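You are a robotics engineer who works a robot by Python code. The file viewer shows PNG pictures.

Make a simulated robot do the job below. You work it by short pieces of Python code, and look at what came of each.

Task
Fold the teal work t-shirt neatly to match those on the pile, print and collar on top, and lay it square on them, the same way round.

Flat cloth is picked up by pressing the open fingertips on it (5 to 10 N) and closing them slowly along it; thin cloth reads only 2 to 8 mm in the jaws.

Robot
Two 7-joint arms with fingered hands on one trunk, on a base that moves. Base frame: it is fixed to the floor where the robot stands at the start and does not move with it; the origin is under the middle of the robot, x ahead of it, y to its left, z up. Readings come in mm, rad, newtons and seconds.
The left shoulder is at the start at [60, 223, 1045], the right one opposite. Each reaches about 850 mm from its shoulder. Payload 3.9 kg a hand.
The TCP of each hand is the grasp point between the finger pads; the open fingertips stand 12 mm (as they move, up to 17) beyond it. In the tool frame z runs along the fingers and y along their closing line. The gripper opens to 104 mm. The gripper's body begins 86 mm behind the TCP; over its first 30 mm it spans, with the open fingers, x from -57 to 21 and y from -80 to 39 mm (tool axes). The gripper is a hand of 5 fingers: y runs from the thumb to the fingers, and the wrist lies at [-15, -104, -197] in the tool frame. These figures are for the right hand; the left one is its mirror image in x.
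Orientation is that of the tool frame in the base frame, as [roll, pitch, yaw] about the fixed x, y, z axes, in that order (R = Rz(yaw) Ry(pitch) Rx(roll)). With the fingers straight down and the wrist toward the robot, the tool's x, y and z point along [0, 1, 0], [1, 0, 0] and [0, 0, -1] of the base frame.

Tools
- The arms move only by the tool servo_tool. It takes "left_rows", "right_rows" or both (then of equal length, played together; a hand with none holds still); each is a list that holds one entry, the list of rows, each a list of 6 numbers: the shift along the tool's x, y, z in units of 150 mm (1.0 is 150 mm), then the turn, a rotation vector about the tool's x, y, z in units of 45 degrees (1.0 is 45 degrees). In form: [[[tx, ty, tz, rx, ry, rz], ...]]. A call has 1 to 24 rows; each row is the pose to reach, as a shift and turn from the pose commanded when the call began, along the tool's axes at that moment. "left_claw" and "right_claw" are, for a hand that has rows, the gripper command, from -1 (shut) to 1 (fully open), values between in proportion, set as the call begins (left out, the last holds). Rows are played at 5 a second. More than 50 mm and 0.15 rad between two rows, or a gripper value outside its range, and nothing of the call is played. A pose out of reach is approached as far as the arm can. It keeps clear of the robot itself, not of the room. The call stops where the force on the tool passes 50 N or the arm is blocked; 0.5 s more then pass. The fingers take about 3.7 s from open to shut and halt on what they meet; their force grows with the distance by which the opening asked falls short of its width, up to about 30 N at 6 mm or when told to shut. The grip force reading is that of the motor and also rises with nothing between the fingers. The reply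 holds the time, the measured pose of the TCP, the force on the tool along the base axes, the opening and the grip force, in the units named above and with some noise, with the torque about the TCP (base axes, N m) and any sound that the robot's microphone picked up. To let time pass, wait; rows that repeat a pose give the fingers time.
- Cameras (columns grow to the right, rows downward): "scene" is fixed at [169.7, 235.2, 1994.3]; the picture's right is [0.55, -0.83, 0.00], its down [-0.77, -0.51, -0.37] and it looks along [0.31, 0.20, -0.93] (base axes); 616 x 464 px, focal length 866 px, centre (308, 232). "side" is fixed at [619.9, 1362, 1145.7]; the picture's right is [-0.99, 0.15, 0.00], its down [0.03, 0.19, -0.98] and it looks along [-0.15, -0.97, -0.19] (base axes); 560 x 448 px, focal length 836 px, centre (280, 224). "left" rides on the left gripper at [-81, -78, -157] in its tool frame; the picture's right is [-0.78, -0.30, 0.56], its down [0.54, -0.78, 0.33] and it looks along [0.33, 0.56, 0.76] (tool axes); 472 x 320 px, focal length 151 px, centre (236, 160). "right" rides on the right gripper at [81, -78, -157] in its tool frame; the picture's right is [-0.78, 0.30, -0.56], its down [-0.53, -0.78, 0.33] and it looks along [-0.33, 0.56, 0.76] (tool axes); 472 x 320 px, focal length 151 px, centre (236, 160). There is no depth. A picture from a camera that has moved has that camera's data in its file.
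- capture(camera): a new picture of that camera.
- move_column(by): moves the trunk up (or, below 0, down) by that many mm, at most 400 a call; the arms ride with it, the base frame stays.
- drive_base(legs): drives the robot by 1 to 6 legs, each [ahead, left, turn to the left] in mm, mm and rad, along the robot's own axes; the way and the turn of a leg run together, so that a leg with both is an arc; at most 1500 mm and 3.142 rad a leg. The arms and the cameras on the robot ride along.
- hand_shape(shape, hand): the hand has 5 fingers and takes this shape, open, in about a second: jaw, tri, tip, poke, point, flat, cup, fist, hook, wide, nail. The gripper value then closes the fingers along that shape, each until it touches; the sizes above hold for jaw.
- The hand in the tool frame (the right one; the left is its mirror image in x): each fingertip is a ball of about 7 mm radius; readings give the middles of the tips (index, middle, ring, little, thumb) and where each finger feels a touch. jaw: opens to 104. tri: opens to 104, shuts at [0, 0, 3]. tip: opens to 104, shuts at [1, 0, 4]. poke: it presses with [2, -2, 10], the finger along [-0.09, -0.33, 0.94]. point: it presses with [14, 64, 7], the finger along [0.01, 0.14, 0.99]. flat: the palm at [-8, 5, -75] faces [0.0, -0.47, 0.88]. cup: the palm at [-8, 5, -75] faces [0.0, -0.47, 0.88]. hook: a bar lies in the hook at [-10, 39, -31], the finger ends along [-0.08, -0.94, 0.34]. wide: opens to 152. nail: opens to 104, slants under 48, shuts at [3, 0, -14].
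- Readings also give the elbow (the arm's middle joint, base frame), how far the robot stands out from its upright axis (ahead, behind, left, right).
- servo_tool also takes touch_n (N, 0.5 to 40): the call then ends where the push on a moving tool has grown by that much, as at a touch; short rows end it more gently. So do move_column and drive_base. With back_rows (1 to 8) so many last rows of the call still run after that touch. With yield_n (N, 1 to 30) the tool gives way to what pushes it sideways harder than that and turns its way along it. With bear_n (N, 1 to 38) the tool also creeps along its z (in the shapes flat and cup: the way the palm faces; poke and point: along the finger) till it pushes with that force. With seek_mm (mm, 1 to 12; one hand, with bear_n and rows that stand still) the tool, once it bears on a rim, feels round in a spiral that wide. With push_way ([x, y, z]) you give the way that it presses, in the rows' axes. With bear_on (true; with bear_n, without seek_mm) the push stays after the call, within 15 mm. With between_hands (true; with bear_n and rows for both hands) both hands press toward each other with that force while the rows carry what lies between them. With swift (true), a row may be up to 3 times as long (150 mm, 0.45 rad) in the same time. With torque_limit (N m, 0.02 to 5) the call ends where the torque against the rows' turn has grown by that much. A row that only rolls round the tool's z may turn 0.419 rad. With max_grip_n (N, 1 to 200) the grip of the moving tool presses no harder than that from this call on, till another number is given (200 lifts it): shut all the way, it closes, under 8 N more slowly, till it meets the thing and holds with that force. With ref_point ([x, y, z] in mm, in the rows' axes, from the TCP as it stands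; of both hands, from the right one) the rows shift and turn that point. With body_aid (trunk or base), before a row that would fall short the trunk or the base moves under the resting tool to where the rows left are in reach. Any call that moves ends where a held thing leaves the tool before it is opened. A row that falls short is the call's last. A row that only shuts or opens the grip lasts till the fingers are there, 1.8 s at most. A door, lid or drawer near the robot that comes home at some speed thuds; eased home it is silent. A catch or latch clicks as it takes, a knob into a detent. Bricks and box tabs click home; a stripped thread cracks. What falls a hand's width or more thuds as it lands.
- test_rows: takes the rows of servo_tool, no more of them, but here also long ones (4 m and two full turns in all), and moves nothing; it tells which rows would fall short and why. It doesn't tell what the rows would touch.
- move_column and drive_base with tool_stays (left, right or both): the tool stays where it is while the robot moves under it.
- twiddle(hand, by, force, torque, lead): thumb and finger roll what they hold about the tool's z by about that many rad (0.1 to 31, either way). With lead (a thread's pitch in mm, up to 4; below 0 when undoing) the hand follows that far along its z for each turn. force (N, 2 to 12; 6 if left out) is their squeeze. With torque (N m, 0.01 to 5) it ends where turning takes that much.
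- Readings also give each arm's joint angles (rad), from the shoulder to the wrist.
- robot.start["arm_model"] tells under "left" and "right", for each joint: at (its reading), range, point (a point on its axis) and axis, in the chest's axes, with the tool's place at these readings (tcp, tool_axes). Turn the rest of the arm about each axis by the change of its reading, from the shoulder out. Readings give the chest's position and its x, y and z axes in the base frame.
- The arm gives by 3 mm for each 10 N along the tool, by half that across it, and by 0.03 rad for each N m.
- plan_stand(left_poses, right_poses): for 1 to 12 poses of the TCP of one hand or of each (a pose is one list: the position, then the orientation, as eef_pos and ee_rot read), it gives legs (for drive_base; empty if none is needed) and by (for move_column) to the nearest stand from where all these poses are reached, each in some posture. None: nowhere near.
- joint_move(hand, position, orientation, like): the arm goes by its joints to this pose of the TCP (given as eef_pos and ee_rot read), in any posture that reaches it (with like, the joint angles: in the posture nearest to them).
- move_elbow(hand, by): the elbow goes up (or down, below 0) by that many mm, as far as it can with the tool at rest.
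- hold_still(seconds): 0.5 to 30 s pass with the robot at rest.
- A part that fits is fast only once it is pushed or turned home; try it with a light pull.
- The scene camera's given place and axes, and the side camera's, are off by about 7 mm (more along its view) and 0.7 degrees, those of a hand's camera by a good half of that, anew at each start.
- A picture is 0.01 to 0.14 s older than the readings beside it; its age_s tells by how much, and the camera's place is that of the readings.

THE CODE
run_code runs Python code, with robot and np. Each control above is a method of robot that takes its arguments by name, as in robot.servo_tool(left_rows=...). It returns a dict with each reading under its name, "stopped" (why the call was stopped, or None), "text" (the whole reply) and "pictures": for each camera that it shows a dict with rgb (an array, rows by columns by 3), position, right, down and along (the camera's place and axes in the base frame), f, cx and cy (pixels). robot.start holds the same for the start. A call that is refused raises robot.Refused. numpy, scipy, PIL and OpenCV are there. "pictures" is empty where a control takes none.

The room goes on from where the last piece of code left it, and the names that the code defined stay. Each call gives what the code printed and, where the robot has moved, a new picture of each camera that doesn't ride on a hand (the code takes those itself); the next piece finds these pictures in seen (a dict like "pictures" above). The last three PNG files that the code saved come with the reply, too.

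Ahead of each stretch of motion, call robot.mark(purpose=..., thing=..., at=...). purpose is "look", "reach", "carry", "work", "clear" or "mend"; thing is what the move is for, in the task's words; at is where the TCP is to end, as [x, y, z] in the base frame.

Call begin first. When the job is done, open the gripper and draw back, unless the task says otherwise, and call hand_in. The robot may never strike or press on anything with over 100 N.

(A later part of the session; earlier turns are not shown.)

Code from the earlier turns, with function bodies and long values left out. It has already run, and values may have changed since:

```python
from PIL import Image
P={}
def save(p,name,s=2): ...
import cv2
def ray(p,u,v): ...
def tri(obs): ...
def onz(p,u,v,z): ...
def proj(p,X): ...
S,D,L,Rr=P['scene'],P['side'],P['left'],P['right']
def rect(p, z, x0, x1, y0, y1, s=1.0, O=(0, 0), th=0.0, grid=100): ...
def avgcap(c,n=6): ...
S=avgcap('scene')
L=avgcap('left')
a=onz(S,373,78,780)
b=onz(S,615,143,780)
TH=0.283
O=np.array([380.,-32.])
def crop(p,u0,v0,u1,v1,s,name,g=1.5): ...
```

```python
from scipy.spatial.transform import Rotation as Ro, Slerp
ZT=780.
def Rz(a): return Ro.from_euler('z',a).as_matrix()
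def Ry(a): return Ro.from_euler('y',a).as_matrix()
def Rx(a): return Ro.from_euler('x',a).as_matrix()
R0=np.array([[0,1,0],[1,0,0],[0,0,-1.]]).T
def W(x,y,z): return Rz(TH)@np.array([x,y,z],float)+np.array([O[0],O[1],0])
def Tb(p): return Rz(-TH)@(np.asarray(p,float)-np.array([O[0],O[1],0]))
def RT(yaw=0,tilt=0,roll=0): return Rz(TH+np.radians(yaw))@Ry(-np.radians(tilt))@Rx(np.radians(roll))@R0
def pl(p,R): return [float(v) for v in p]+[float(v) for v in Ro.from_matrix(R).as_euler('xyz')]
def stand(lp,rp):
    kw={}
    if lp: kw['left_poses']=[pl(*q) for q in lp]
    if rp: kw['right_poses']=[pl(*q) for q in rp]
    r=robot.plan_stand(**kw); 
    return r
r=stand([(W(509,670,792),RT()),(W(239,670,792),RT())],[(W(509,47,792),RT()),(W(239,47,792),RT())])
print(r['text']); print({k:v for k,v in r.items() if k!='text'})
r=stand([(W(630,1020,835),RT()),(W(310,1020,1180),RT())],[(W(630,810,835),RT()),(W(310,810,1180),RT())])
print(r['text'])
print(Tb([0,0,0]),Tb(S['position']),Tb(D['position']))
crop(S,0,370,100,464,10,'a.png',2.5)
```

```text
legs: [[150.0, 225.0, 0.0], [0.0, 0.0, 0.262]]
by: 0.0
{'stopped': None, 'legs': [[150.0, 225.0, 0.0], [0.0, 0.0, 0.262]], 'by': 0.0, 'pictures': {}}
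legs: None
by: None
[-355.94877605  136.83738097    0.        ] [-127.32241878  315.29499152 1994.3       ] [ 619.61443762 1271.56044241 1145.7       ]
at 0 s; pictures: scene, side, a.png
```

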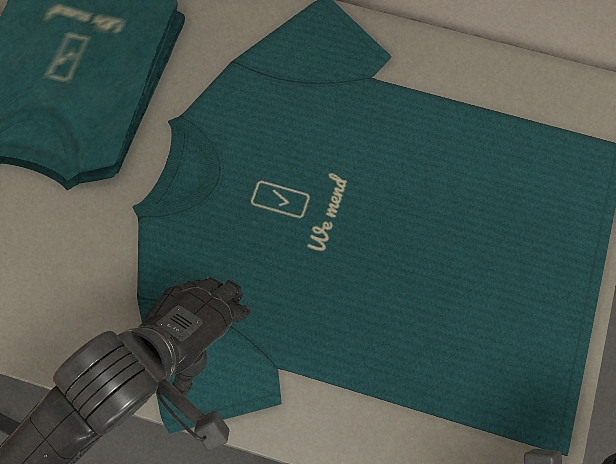

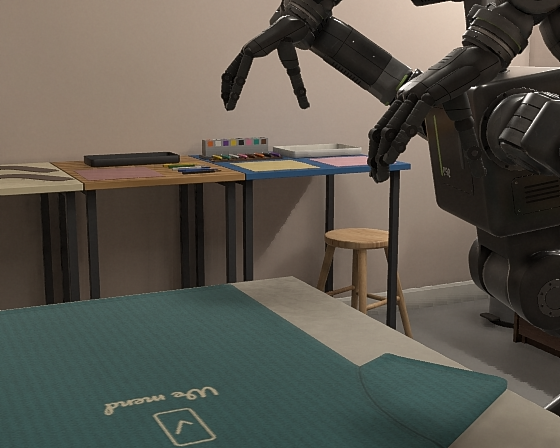

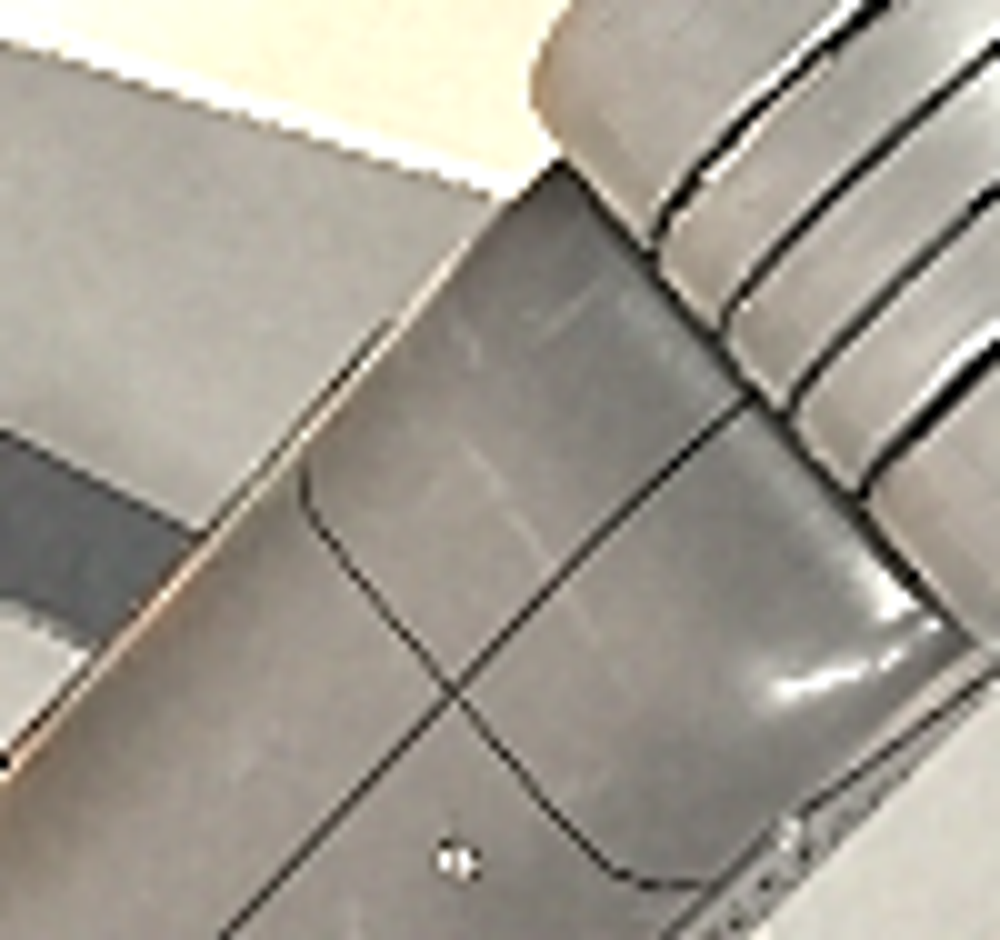

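```python
BASE=np.array(robot.start['robot x, y, heading'],float)
def endstand(r,b=None):
    if r['legs'] is None: return None
    b=np.array(BASE if b is None else b,float)
    for a,l,t in r['legs']:
        b[:2]+=(Rz(b[2])@np.array([a,l,0]))[:2]; b[2]+=t
    q=Tb([b[0],b[1],0]); return (round(q[0]),round(q[1]),round(np.degrees(b[2]-TH)),r['by'])
for x in [330,450,550,630]:
  for tilt in [0,20,40,60]:
    r=stand([(W(x,1020,835),RT(0,tilt))],[(W(x,810,835),RT(0,tilt))])
    print(x,tilt,endstand(r))
```

```text
330 0 (-138, 619, -1, 0.0)
330 20 (-189, 712, -16, 0.0)
330 40 (-189, 712, -16, 0.0)
330 60 (-189, 712, -16, 0.0)
450 0 (-189, 712, 14, -100.0)
450 20 (-138, 619, 14, 0.0)
450 40 (-66, 598, -1, 0.0)
450 60 (-189, 712, -16, -100.0)
550 0 (-45, 670, -1, 100.0)
550 20 (-45, 670, 14, 100.0)
550 40 (-189, 712, 14, -100.0)
550 60 (-189, 712, 14, -100.0)
630 0 None
630 20 (-45, 670, 14, 100.0)
630 40 (-189, 712, -1, -100.0)
630 60 (-189, 712, 14, -100.0)
at 0 s; pictures: scene, side
```

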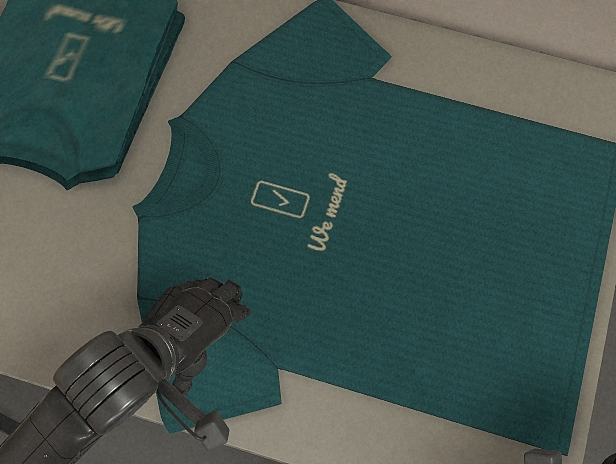

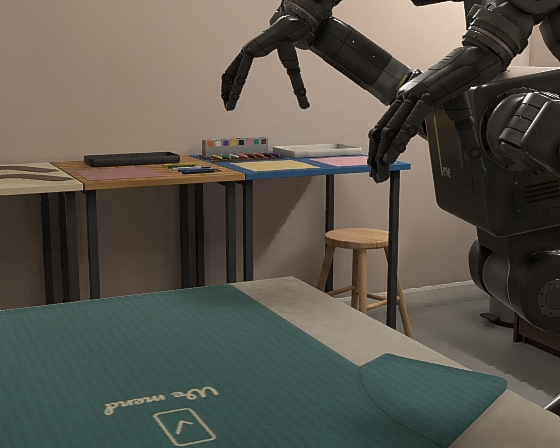

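```python
ST=dict(robot.start)
def upd(r):
    global ST
    ST={**ST,**{k:v for k,v in r.items() if k!='pictures'}}
    return r
def cur(h): return np.array(ST[h+'_eef_pos'],float),Ro.from_euler('xyz',ST[h+'_ee_rot']).as_matrix()
AM=robot.start['arm_model']
def fk(h,q,cp=None,cR=None):
    m=AM[h];Rt=np.eye(3);t=np.zeros(3);pts=[];axs=[]
    for i in range(7):
        p=Rt@np.array(m['point'][i])+t;a=Rt@np.array(m['axis'][i]);a/=np.linalg.norm(a)
        pts.append(p);axs.append(a)
        Ri=Ro.from_rotvec(a*(q[i]-m['at'][i])).as_matrix()
        Rt=Ri@Rt;t=Ri@(t-p)+p
    P_=Rt@np.array(m['tcp'])+t;R_=Rt@np.array(m['tool_axes']).T
    if cp is None: cp=np.array(ST['chest position']);cR=np.array(ST['chest axes']).T
    return cR@P_+cp,cR@R_,np.array(pts)@cR.T+cp,np.array(axs)@cR.T
for h in ['left','right']:
    p,R,pts,axs=fk(h,ST[h+'_joint angles']);print(h,p.round(),cur(h)[0]);print(pts.round())
    print('wrist in tool',R.T@(pts[5]-p),R.T@(pts[6]-p),R.T@axs[6])
# hand camera model
p,R=cur('left');CAM={}
for h,pp in (('left',L),('right',Rr)):
    p,R=cur(h);CAM[h]={k:R.T@(np.array(pp[k])-(p if k=='position' else 0)) for k in('position','right','down','along')}
def camat(h,p,R):
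    c={k:R@v for k,v in CAM[h].items()};c['position']=c['position']+p;c.update(f=151.3,cx=236.,cy=160.);return c
mask=np.zeros((320,472),np.uint8)
cv2.fillPoly(mask,[np.array([(0,205),(90,185),(175,128),(238,145),(236,165),(215,175),(240,215),(265,230),(262,250),(185,218),(170,250),(143,275),(132,320),(0,320)])],1)
def vis(c,X):
    u,v,a=proj(c,X);ok=(a>0)&(u>2)&(u<470)&(v>2)&(v<318)
    ok[ok]&=mask[v[ok].astype(int),u[ok].astype(int)]==0
    return ok
obs=np.array([W(x,y,z) for x in(-350,-180,-20) for y in(950,1150) for z in (450,750,950)])
res=[]
for yaw in range(0,111,15):
  for roll in range(0,76,15):
    for tilt in (-20,0,20):
        R=Rz(-TH)@RT(yaw,tilt,roll);c=camat('left',np.array([400,400,1050.]),R)
        ang=np.degrees(np.linalg.norm(Ro.from_matrix(R@R0.T).as_rotvec()))
        res.append((round(vis(c,obs).mean(),2),round(ang),yaw,roll,tilt))
for r in sorted(res,key=lambda r:(-r[0]+r[1]/200))[:12]:print(r)
```

```text
left [ 311.  458. 1027.] [ 311.1  459.8 1025.9]
[[6.000e+01 1.540e+02 1.045e+03]
 [6.000e+01 2.230e+02 1.045e+03]
 [3.800e+01 3.180e+02 1.031e+03]
 [1.000e+00 5.440e+02 1.013e+03]
 [6.900e+01 5.340e+02 1.085e+03]
 [2.060e+02 4.730e+02 1.225e+03]
 [2.390e+02 4.730e+02 1.181e+03]]
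wrist in tool [  15.06018698 -104.45029231 -197.24322293] [  15.04165437  -71.2963674  -153.30112385] [ 5.51455478e-05 -6.01776002e-01 -7.98611417e-01]
right [ 435.   31. 1082.] [ 435.    33.7 1081. ]
[[  60. -154. 1045.]
 [  60. -223. 1045.]
 [ 138. -247. 1099.]
 [ 324. -283. 1230.]
 [ 337. -188. 1254.]
 [ 331.   16. 1279.]
 [ 364.   16. 1235.]]
wrist in tool [ -15.04376082 -104.41421805 -197.24771698] [ -14.99045967  -71.29413843 -153.36772434] [-6.99108900e-05  6.01822422e-01  7.98643774e-01]
(np.float64(0.94), 53, 30, 45, -20)
(np.float64(1.0), 70, 45, 60, -20)
(np.float64(1.0), 74, 45, 60, 0)
(np.float64(0.94), 64, 30, 60, -20)
(np.float64(1.0), 77, 30, 75, -20)
(np.float64(0.94), 66, 30, 60, 0)
(np.float64(1.0), 81, 45, 75, -20)
(np.float64(1.0), 82, 45, 60, 20)
(np.float64(0.89), 62, 15, 60, -20)
(np.float64(0.78), 42, 30, 30, 0)
(np.float64(1.0), 86, 45, 75, 0)
(np.float64(1.0), 86, 60, 75, -20)
at 0 s; pictures: none, as the robot has not moved
```

```python
def mkrows(h,poses):
    p0,R0_=cur(h);out=[]
    for p,R in poses:
        out.append([float(v) for v in np.r_[R0_.T@(np.asarray(p)-p0)/150,Ro.from_matrix(R0_.T@R).as_rotvec()/(np.pi/4)]])
    return out
def ease(t): return t*t*(3-2*t)
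def soft(t,a=0.25):
    # trapezoid speed profile
    v=1/(1-a)
    return v*t*t/(2*a) if t<a else (1-v*(1-t)**2/(2*a) if t>1-a else v*(t-a/2))
def line(a,b,n,f=soft):
    sl=Slerp([0,1],Ro.from_matrix([a[1],b[1]]))
    return [(a[0]+(np.asarray(b[0])-a[0])*f((i+1)/n),sl(min(1,f((i+1)/n))).as_matrix()) for i in range(n)]
def show(r=None):
    print('t',ST['time'],'stopped:',ST.get('stopped'))
    for h in('left','right'):
        p,R=cur(h);e=Ro.from_matrix(Rz(-TH)@R@R0.T).as_euler('xyz',degrees=True)
        print(h,'T',Tb(p).round(1),'yaw,tilt,roll',np.round([e[2],-e[1],e[0]],1),'F',(Rz(-TH)@np.array(ST[h+'_wrist_force'])).round(1),'gap',ST[h+'_finger_gap'],'grip',ST[h+'_gripper_force'],'elbow',Tb(ST[h+'_elbow']).round(),'q',np.round(ST[h+'_joint angles'],2))
    b=ST['robot x, y, heading'];print('base T',Tb([b[0],b[1],0])[:2].round(),round(np.degrees(b[2]-TH),1),'chest',Tb(ST['chest position']).round(),'pitch',round(np.degrees(np.arcsin(-ST['chest axes'][0][2])),1),'trunk',ST['trunk travel left (down, up)'])
def go(lp=None,rp=None,lc=None,rc=None,test=False,**kw):
    a={}
    if lp: a['left_rows']=[mkrows('left',lp)]
    if rp: a['right_rows']=[mkrows('right',rp)]
    if test: 
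        r=robot.test_rows(**a);print(r['text']);return r
    if lc is not None:a['left_claw']=lc
    if rc is not None:a['right_claw']=rc
    return upd(robot.servo_tool(**a,**kw))
lp=line(cur('left'),(np.array([430,350,1010.]),Rz(-TH)@RT(30,-10,45)),11)
rp=line(cur('right'),(np.array([440,-311,930.]),R0),11)
r=go(lp,rp,test=True)
```

```text
every row is in reach
left fingertips at the last pose, as now bent (base frame): [[479.0, 375.0, 995.0], [475.0, 388.0, 1006.0], [474.0, 397.0, 1020.0], [476.0, 395.0, 1044.0], [378.0, 321.0, 1020.0]]
right fingertips at the last pose, as now bent (base frame): [[497.0, -306.0, 927.0], [498.0, -323.0, 926.0], [498.0, -340.0, 930.0], [496.0, -355.0, 949.0], [380.0, -312.0, 928.0]]
at 0 s; pictures: scene, side
```

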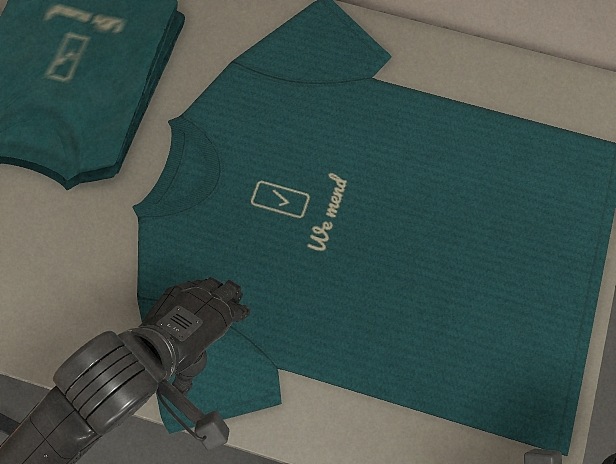

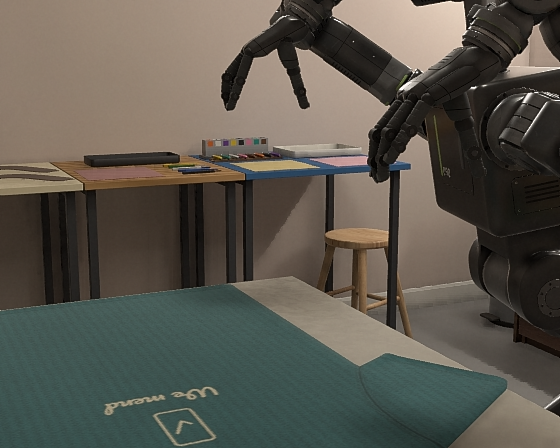

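```python
robot.mark(purpose='look',thing='the pile and the room beside the table',at=[430,350,1010])
r=go(lp,rp,lc=0.2,rc=0.2);print(r['text']);show()
L1=avgcap('left');R1=avgcap('right');S1=avgcap('scene')
crop(L1,0,0,472,320,3,'a.png',1.2);crop(R1,0,0,472,320,3,'b.png',1.2)
```

```text
time: 3.5
left_eef_pos: [429.2, 348.8, 1011.5]
left_ee_rot: [-2.892, -0.771, 1.918]
left_wrist_force: [0.1, 0.1, 0.0]
left_wrist_torque: [-0.01, 0.02, 0.0]
left_finger_gap: 63.7
left_gripper_force: 0.1
left_shape: jaw
left_fingertips: [[-6.4, 37.5, 4.1], [11.0, 37.9, 3.8], [27.2, 39.1, -0.5], [42.8, 40.9, -12.8], [-0.2, -39.3, 3.7]]
left_joint angles: [-0.597, 2.382, 0.991, 1.936, 1.466, -1.997, 1.061]
left_elbow: [241.0, 437.0, 1216.0]
right_eef_pos: [439.1, -311.6, 931.1]
right_ee_rot: [-3.138, 0.0, 1.571]
right_wrist_force: [0.1, -0.1, -0.1]
right_wrist_torque: [0.02, 0.0, 0.01]
right_finger_gap: 63.5
right_gripper_force: 0.0
right_shape: jaw
right_fingertips: [[5.6, 37.3, 3.6], [-11.8, 38.5, 4.0], [-27.1, 38.9, 0.0], [-41.3, 41.5, -12.6], [0.1, -39.1, 2.9]]
right_joint angles: [2.066, 1.401, -1.593, 2.264, -1.836, 1.346, -2.25]
right_elbow: [131.0, -543.0, 1068.0]
left joints allow a turn about the tool's z of: [2.269, -0.349]
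right joints allow a turn about the tool's z of: [5.585, -0.524]
trunk travel left (down, up): [-170.0, 221.0]
robot x, y, heading: [-2.1, -0.6, -0.003]
stands out: [510.0, 430.0, 510.0, 610.0]
chest position: [21.7, -0.5, 1051.4]
chest axes: [[0.9845, 0.0, -0.1752], [0.0, 1.0, 0.0005], [0.1752, -0.0005, 0.9845]]
t 3.5 stopped: None
left T [ 153.6  351.9 1011.5] yaw,tilt,roll [ 13.8 -10.2  45.1] F [0.1 0.1 0. ] gap 63.7 grip 0.1 elbow [  -3.  489. 1216.] q [-0.6   2.38  0.99  1.94  1.47 -2.    1.06]
right T [ -21.3 -285.   931.1] yaw,tilt,roll [-16.2  -0.2  -0. ] F [ 0.1 -0.1 -0.1] gap 63.5 grip 0.0 elbow [-382. -421. 1068.] q [ 2.07  1.4  -1.59  2.26 -1.84  1.35 -2.25]
base T [-358.  137.] -16.4 chest [-335.  130. 1051.] pitch 10.1 trunk [-170.0, 221.0]
at 3 s; pictures: scene, side, a.png, b.png
```

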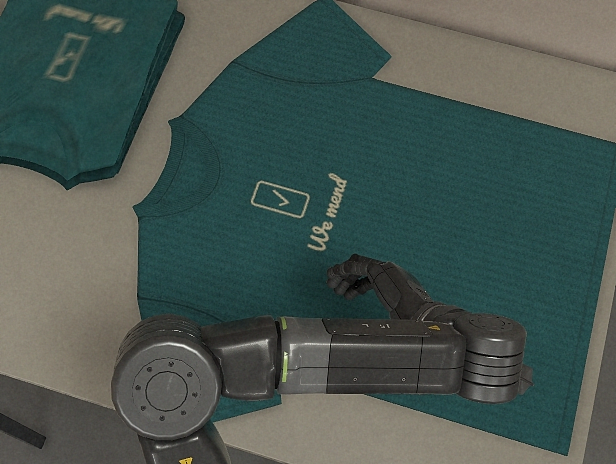

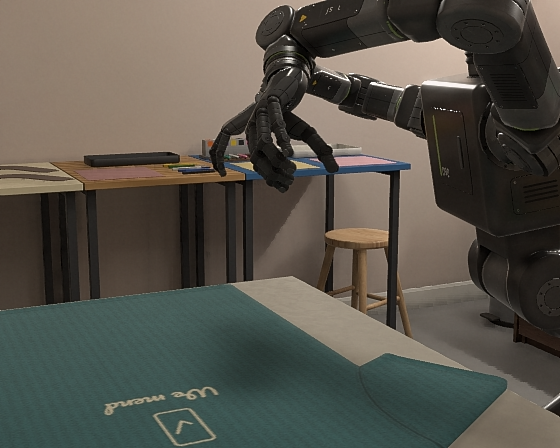

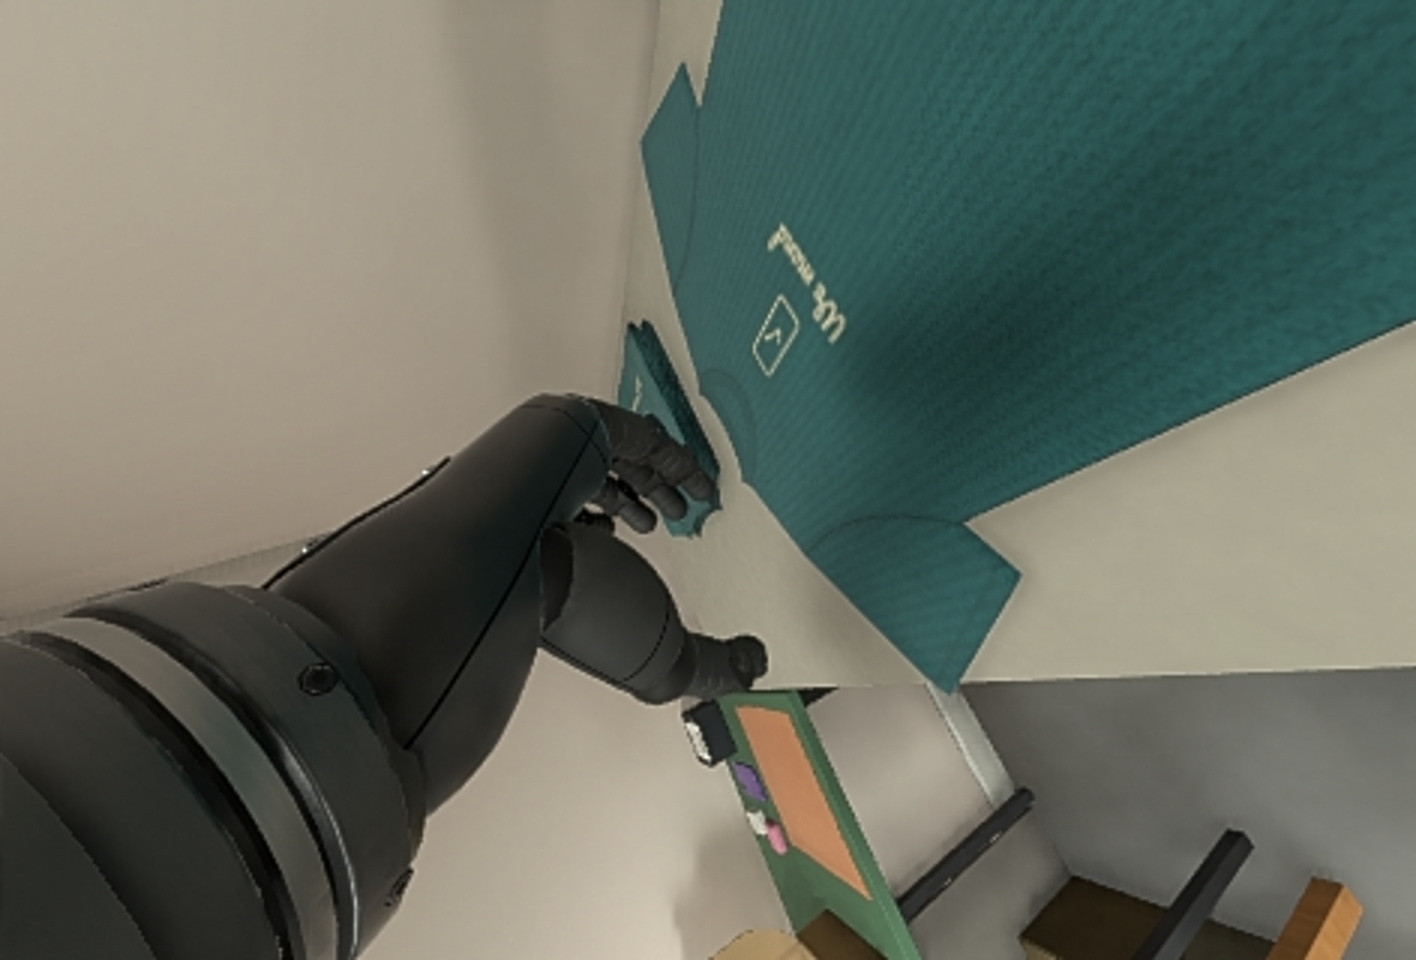

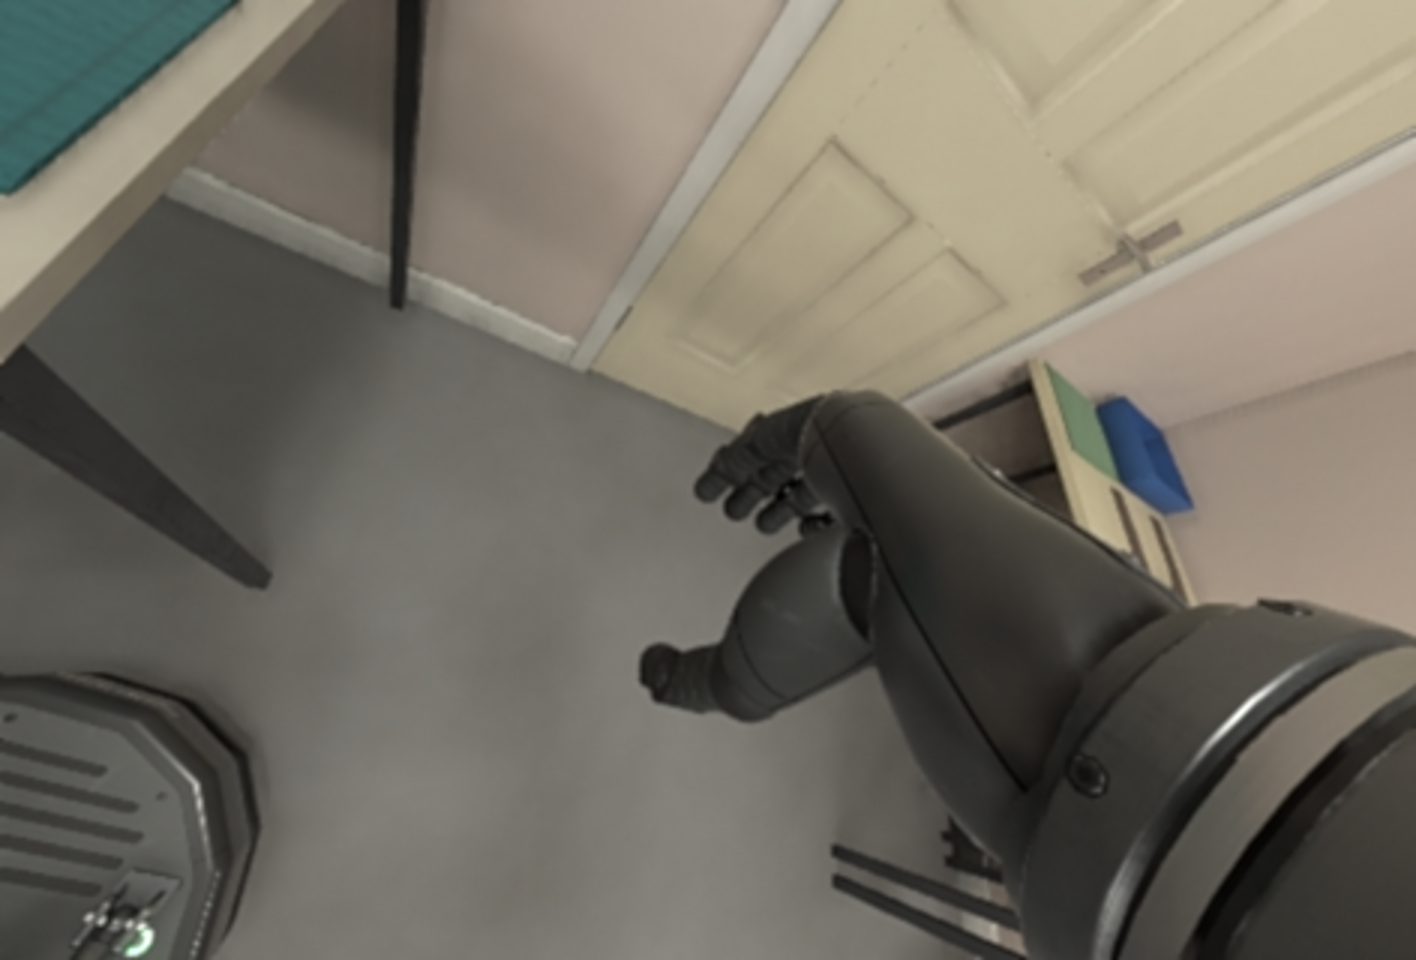

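```python
np.set_printoptions(suppress=True,linewidth=170)
print('cam',Tb(L1['position']))
for n,(u,v) in dict(foot=(1238,838),foot2=(1253,846),backfoot=(1028,792),wood=(1340,885)).items(): print(n,Tb(onz(L1,u/3,v/3,0)).round())
print('scene foot',Tb(onz(S1,46,437,0)).round(),Tb(onz(S1,43,449,0)).round())
for z in(650,700,750,780):
    print(z,[Tb(onz(L1,u/3,v/3,z)).round()[:2] for u,v in[(790,692),(908,958),(720,700),(790,930),(730,735),(712,765)]])
print('table leg',Tb(onz(R1,266/3,583/3,0)).round(),Tb(onz(R1,397/3,307/3,0)).round())
# base outline from two right-camera views
print(tri([(Rr,455/3,938/3),(R1,140/3,940/3)]))
for z in(100,200,300):
    print(z,[onz(Rr,u/3,v/3,z).round()[:2] for u,v in[(490,890),(465,800),(420,760),(360,745),(290,755),(180,810),(70,895),(25,955)]])
# pile
print('pile collar tip top',Tb(tri([(S1,67.7,180),(L1,712/3,509/3)])[0]))
crop(L1,190,90,260,190,12,'a.png',2.0)
Image.fromarray(rect(L1,815,200,760,700,1200,s=2,O=O,th=TH,grid=50)).save('b.png')
```

```text
cam [ 127.57610037  171.18536332 1077.2       ]
foot [-646.  984.    0.]
foot2 [-656.  967.    0.]
backfoot [-640. 1459.    0.]
wood [-693.  873.    0.]
scene foot [-22. 970.   0.] [-48. 966.   0.]
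650 [array([ -55., 1208.]), array([-569., 1228.]), array([ -74., 1798.]), array([-856., 2102.]), array([-191., 1851.]), array([-344., 2320.])]
700 [array([ -34., 1087.]), array([-488., 1104.]), array([ -50., 1607.]), array([-741., 1876.]), array([-154., 1655.]), array([-289., 2069.])]
750 [array([-12., 965.]), array([-406.,  980.]), array([ -27., 1417.]), array([-626., 1650.]), array([-117., 1458.]), array([-234., 1817.])]
780 [array([  1., 893.]), array([-357.,  906.]), array([ -12., 1303.]), array([-557., 1514.]), array([ -94., 1340.]), array([-201., 1666.])]
table leg [60. 23.  0.] [712.  34.   0.]
(array([  86.4, -187. ,  275. ]), [0.1, 0.1])
100 [array([ 108., -266.]), array([ 223., -145.]), array([259., -33.]), array([253.,  72.]), array([211., 158.]), array([112., 239.]), array([  4., 280.]), array([-55., 275.])]
200 [array([ 130., -232.]), array([ 235., -122.]), array([268., -20.]), array([262.,  76.]), array([224., 154.]), array([133., 228.]), array([ 35., 265.]), array([-19., 261.])]
300 [array([ 152., -199.]), array([ 246., -100.]), array([276.,  -7.]), array([271.,  80.]), array([236., 151.]), array([155., 217.]), array([ 66., 251.]), array([ 17., 247.])]
pile collar tip top [303.24581093 833.99707323 794.1       ]
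at 3 s; pictures: a.png, b.png
```

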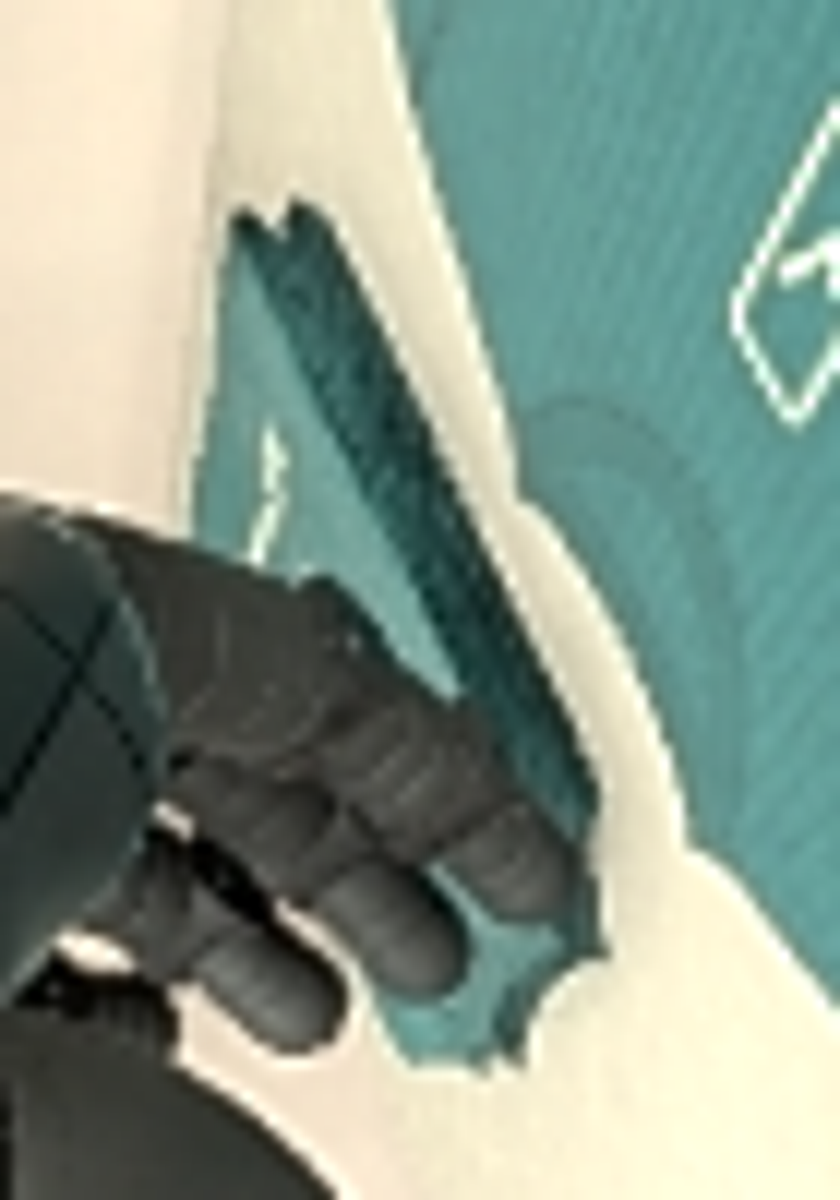

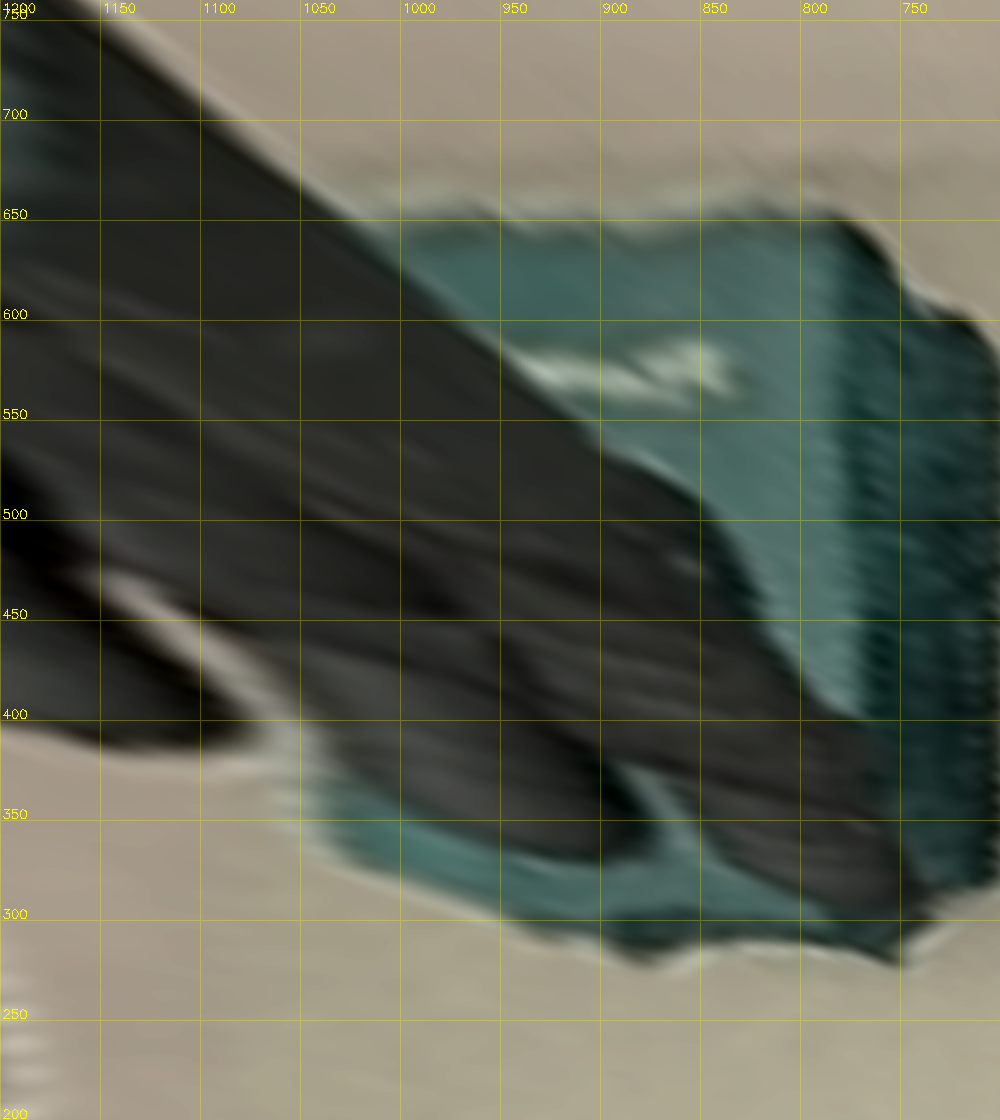

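```python
def leg_to(x,y,hd):
    b=np.array(ST['robot x, y, heading'],float);t=TH+np.radians(hd)-b[2]
    d=(Rz(-b[2])@(W(x,y,0)-np.array([b[0],b[1],0])))[:2]
    if abs(t)>1e-4:
        V=np.array([[np.sin(t),-(1-np.cos(t))],[1-np.cos(t),np.sin(t)]])/t;d=np.linalg.solve(V,d)
    return [float(d[0]),float(d[1]),float(t)]
lg=leg_to(-240,355,0);print(lg)
robot.mark(purpose='reach',thing='teal work t-shirt',at=[float(v) for v in W(239,660,792)])
r=upd(robot.drive_base(legs=[lg]));show()
L2=avgcap('left');R2=avgcap('right');S2=avgcap('scene')
crop(L2,0,0,472,320,3,'a.png',1.2)
Image.fromarray(rect(L2,810,200,760,700,1200,s=2,O=O,th=TH,grid=50)).save('b.png')
crop(R2,0,0,472,320,3,'c.png',1.2)
```

```text
[86.13066602666498, 233.5563113119356, 0.286]
t 6.0 stopped: None
left T [ 185.3  706.2 1011.5] yaw,tilt,roll [ 30.6 -10.2  45.1] F [ 0.2 -0.1  0. ] gap 63.7 grip 0.1 elbow [  -3.  792. 1216.] q [-0.6   2.38  0.99  1.94  1.47 -2.    1.06]
right T [202.2  46.  930.9] yaw,tilt,roll [ 0.6 -0.2  0. ] F [-0.1 -0.2  0. ] gap 63.5 grip 0.0 elbow [-103. -188. 1068.] q [ 2.07  1.4  -1.59  2.26 -1.83  1.35 -2.25]
base T [-237.  353.] 0.9 chest [-219.  353. 1051.] pitch 10.1 trunk [-170.0, 221.0]
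at 6 s; pictures: scene, side, a.png, b.png, c.png
```

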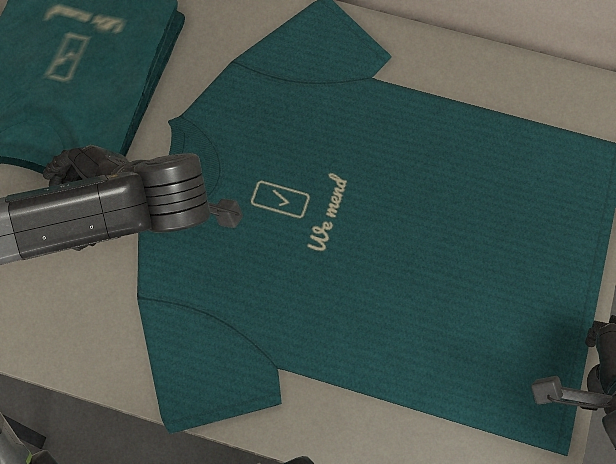

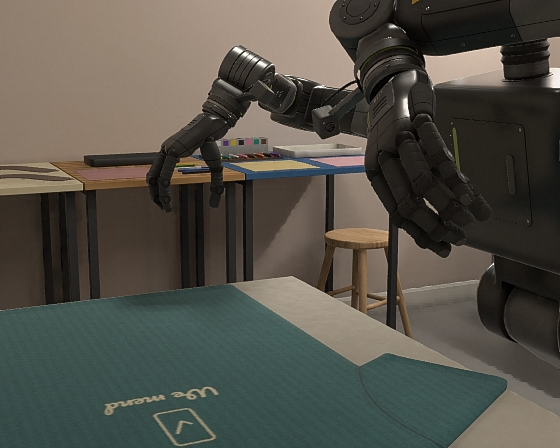

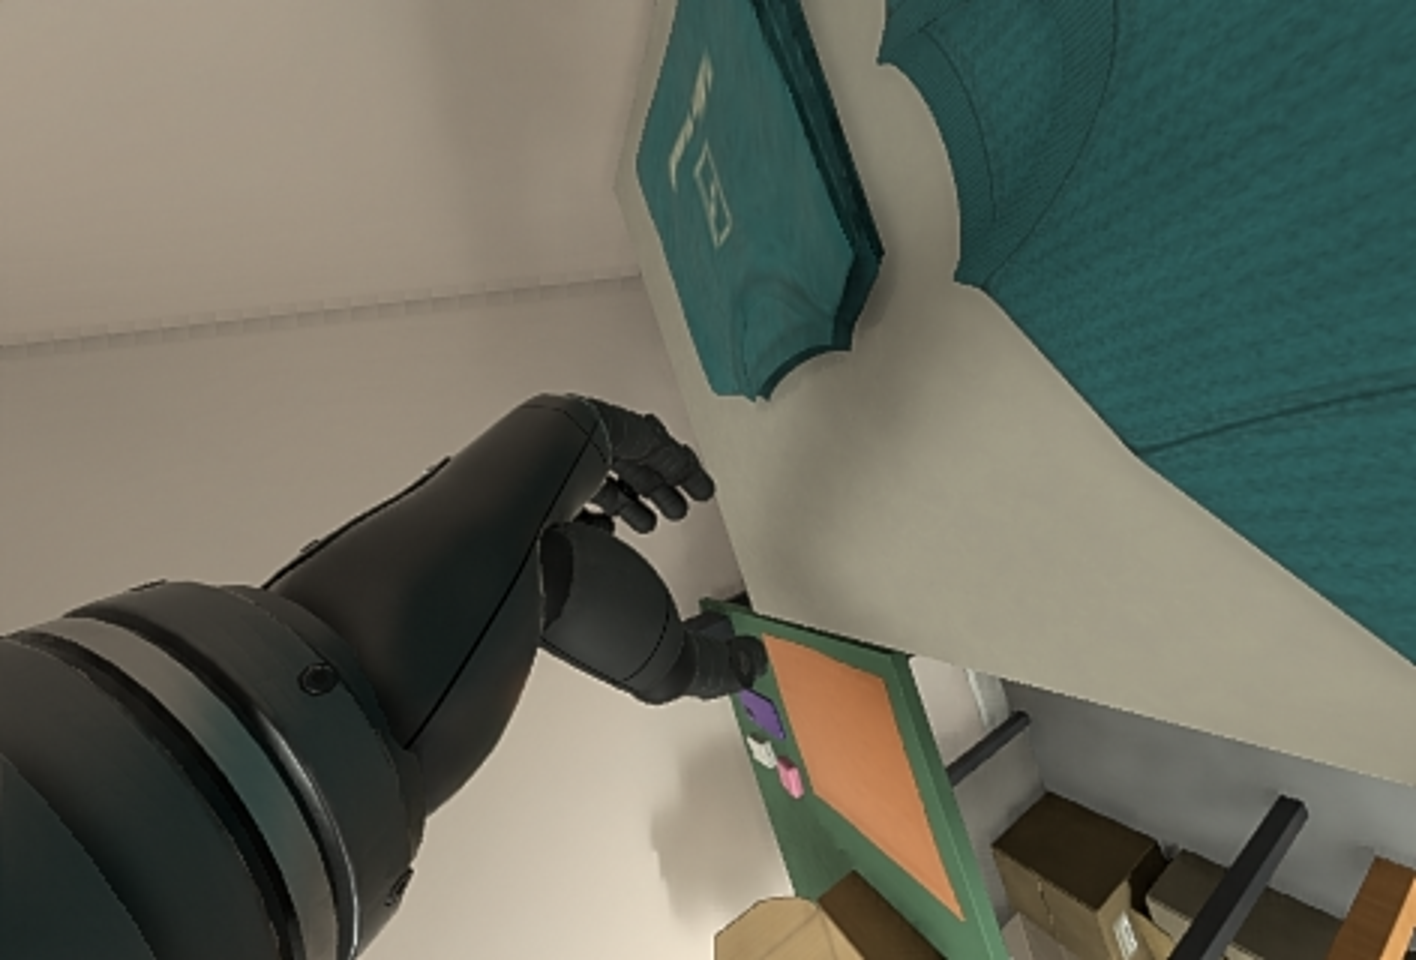

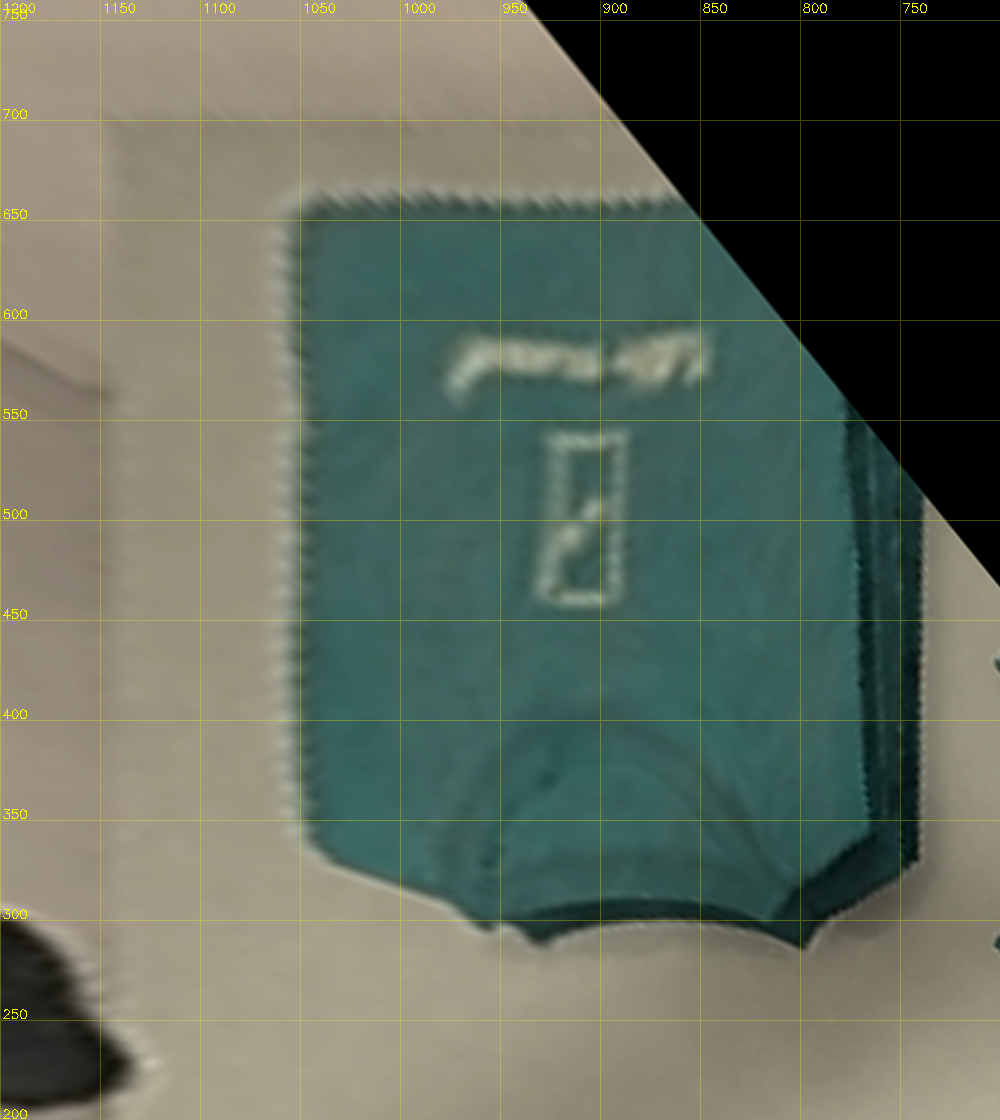

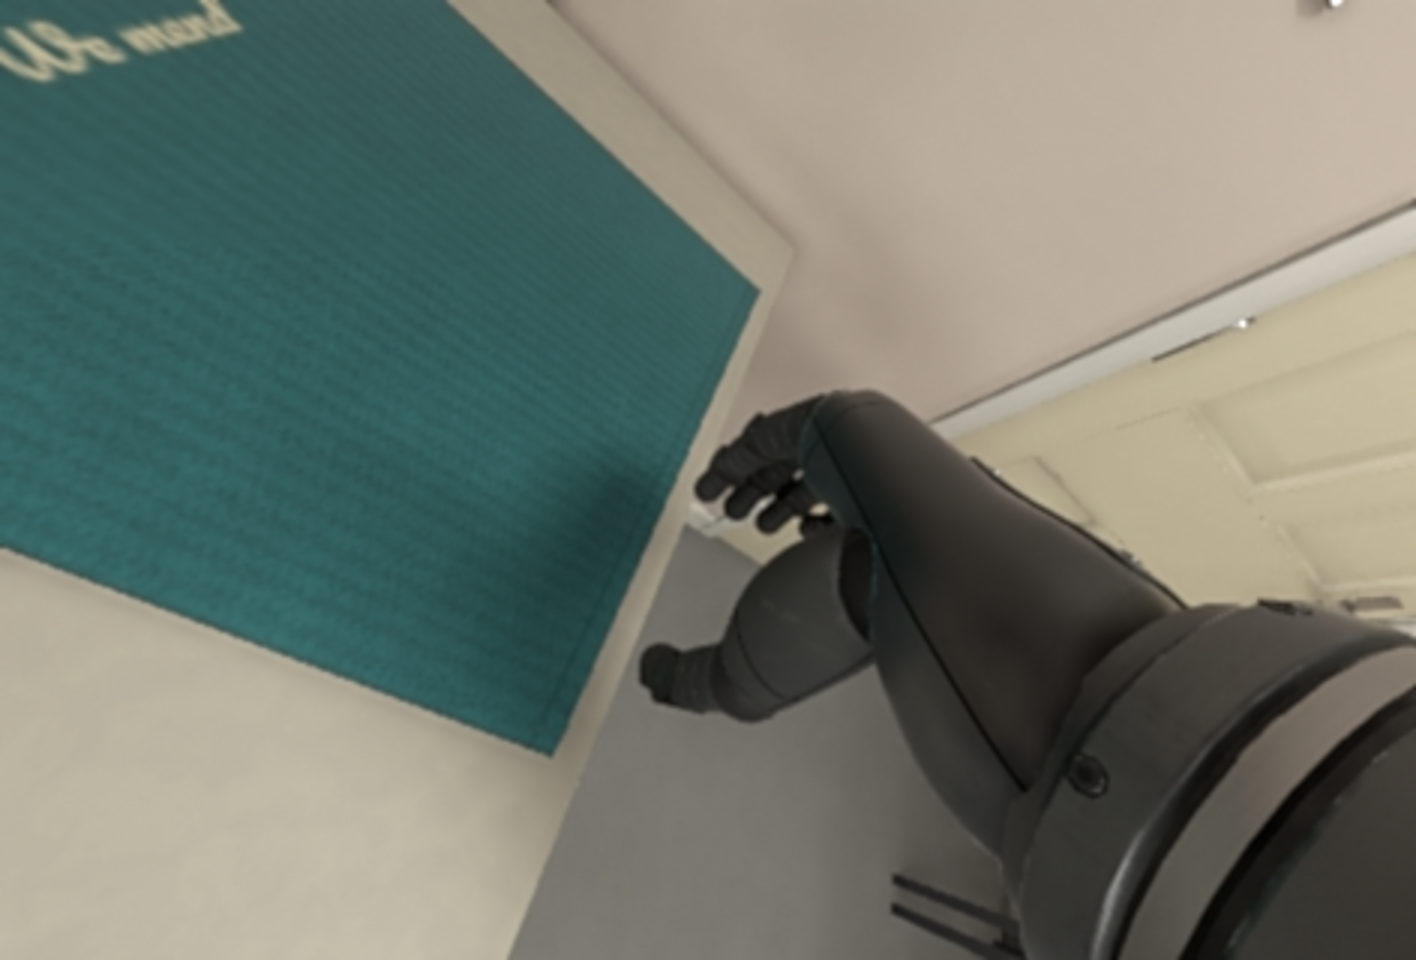

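```python
from scipy.optimize import least_squares
views={'S':(S1,'scene'),'S0':(S,'scene'),'D':(D,'side'),'L0':(L,'left'),'L1':(L1,'left'),'L2':(L2,'left'),'R0':(Rr,'right'),'R2':(R2,'right')}
ob={
'hemN':[('S',567,455.5),('L0',1290/3,122/3),('R0',563/3,574/3),('D',232,284),('R2',552/3,757/3)],
'hemF':[('L0',835/3,84/3),('R0',633/3,240/3),('R2',761/3,291/3)],
'pitN':[('S',278,369),('L0',879/3,529/3),('D',360,366),('L1',966/3,522/3)],
'cuffNl':[('S',282,403),('L0',936/3,550/3),('D',387,353),('L1',1022/3,574/3)],
'cuffNt':[('S',168,433),('L0',893/3,756/3),('L1',951/3,694/3)],
'cuffFl':[('S',391.5,57),('L0',638/3,296/3),('R0',311/3,13/3),('L1',683/3,61/3)],
'pitF':[('S',373,78),('L0',645/3,317/3),('L1',701/3,107/3)],
'colN':[('S',132.6,206.4),('L2',954/3,279/3),('L1',742/3,482/3)],
'colF':[('S',168,120.6),('L2',877/3,63/3),('L1',700/3,394/3)],
'seamN':[('S',137.5,297),('L2',1138/3,455/3),('L1',808/3,554/3)],
'neckN':[('S',138,217),('L2',982/3,287/3)],
# pile (own heights)
'p_tipR':[('S',67.7,180),('L2',832/3,346/3)],
'p_tipRlow':[('S',67.5,190.3),('L2',851/3,351/3)],
'p_shR':[('S',116,165),('L2',853/3,251/3)],
'p_phone1':[('S',70,78),('L2',731/3,229/3)],
'p_phone2':[('S',66,33),('L2',694/3,168/3)],
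}
names=list(ob);cams=['scene','side','left','right']
def corr(p,x):
    B=np.array([p['right'],p['down'],p['along']]).T;B2=B@Ro.from_rotvec(x[3:]).as_matrix()
    q=dict(p);q['position']=np.array(p['position'])+B@x[:3];q['right'],q['down'],q['along']=B2.T;return q
X0=np.array([tri([(views[v][0],u,w) for v,u,w in ob[n]])[0] for n in names])
def resid(x):
    C={c:x[6*i:6*i+6] for i,c in enumerate(cams)};z=x[24];X=x[25:].reshape(-1,3);r=[]
    for c in cams:
        s=1 if c in('scene','side') else .6
        r+=list(C[c][:3]/(5*s))+list(C[c][3:]/(0.008*s))
    for n,Xn in zip(names,X):
        if not n.startswith('p_'): r.append((Xn[2]-z)/1.0)
        for v,u,w in ob[n]:
            a,b,_=proj(corr(views[v][0],C[views[v][1]]),Xn);r+=[(a-u)/.7,(b-w)/.7]
    return np.array(r)
sol=least_squares(resid,np.r_[np.zeros(24),780,X0.ravel()],loss='soft_l1',x_scale=np.r_[np.tile([1,1,1,.002,.002,.002],4),np.ones(1+X0.size)])
CC={c:sol.x[6*i:6*i+6] for i,c in enumerate(cams)};print('z',sol.x[24],'rms',np.sqrt(np.mean(sol.fun**2)))
for c in cams:print(c,CC[c][:3].round(1),np.degrees(CC[c][3:]).round(2))
for n,Xn in zip(names,sol.x[25:].reshape(-1,3)):print(n,Tb(Xn).round(1))
Image.fromarray(rect(corr(S2,CC['scene']),sol.x[24],-60,780,-40,1100,s=1.3,O=O,th=TH,grid=50)).save('a.png')
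a=rect(corr(L2,CC['left']),812,250,720,720,1100,s=2,O=O,th=TH,grid=50);b=rect(corr(S,CC['scene']),812,250,720,720,1100,s=2,O=O,th=TH,grid=50)
Image.fromarray(np.hstack([a,b])).save('b.png')
```

```text
z 782.077296830689 rms 0.7921737992948557
scene [0.1 1.4 1.2] [-0.04  0.2   0.2 ]
side [-2.7 -1.4  4. ] [ 0.07 -0.02  0.11]
left [-0.2 -0.1 -0.1] [-0.23 -0.   -0.02]
right [ 1.7 -0.3  8.1] [-0.1   0.06  0.04]
hemN [123.3  19.5 782.1]
hemF [617.2  17.7 782.2]
pitN [122.1 433.5 781. ]
cuffNl [ 75.8 415.1 783.4]
cuffNt [ -7.7 550.6 781.8]
cuffFl [668.5 414.  782.3]
pitF [621.1 432.  781.9]
colN [295.2 721.6 782.2]
colF [449.8 722.1 782.1]
seamN [161.6 661.4 782. ]
neckN [281.2 707.2 782. ]
p_tipR [298.7 823.6 804.4]
p_tipRlow [290.5 826.2 783.3]
p_shR [339.4 757.8 818.8]
p_phone1 [459.1 884.9 815.7]
p_phone2 [539.2 925.7 810.8]
at 6 s; pictures: a.png, b.png
```

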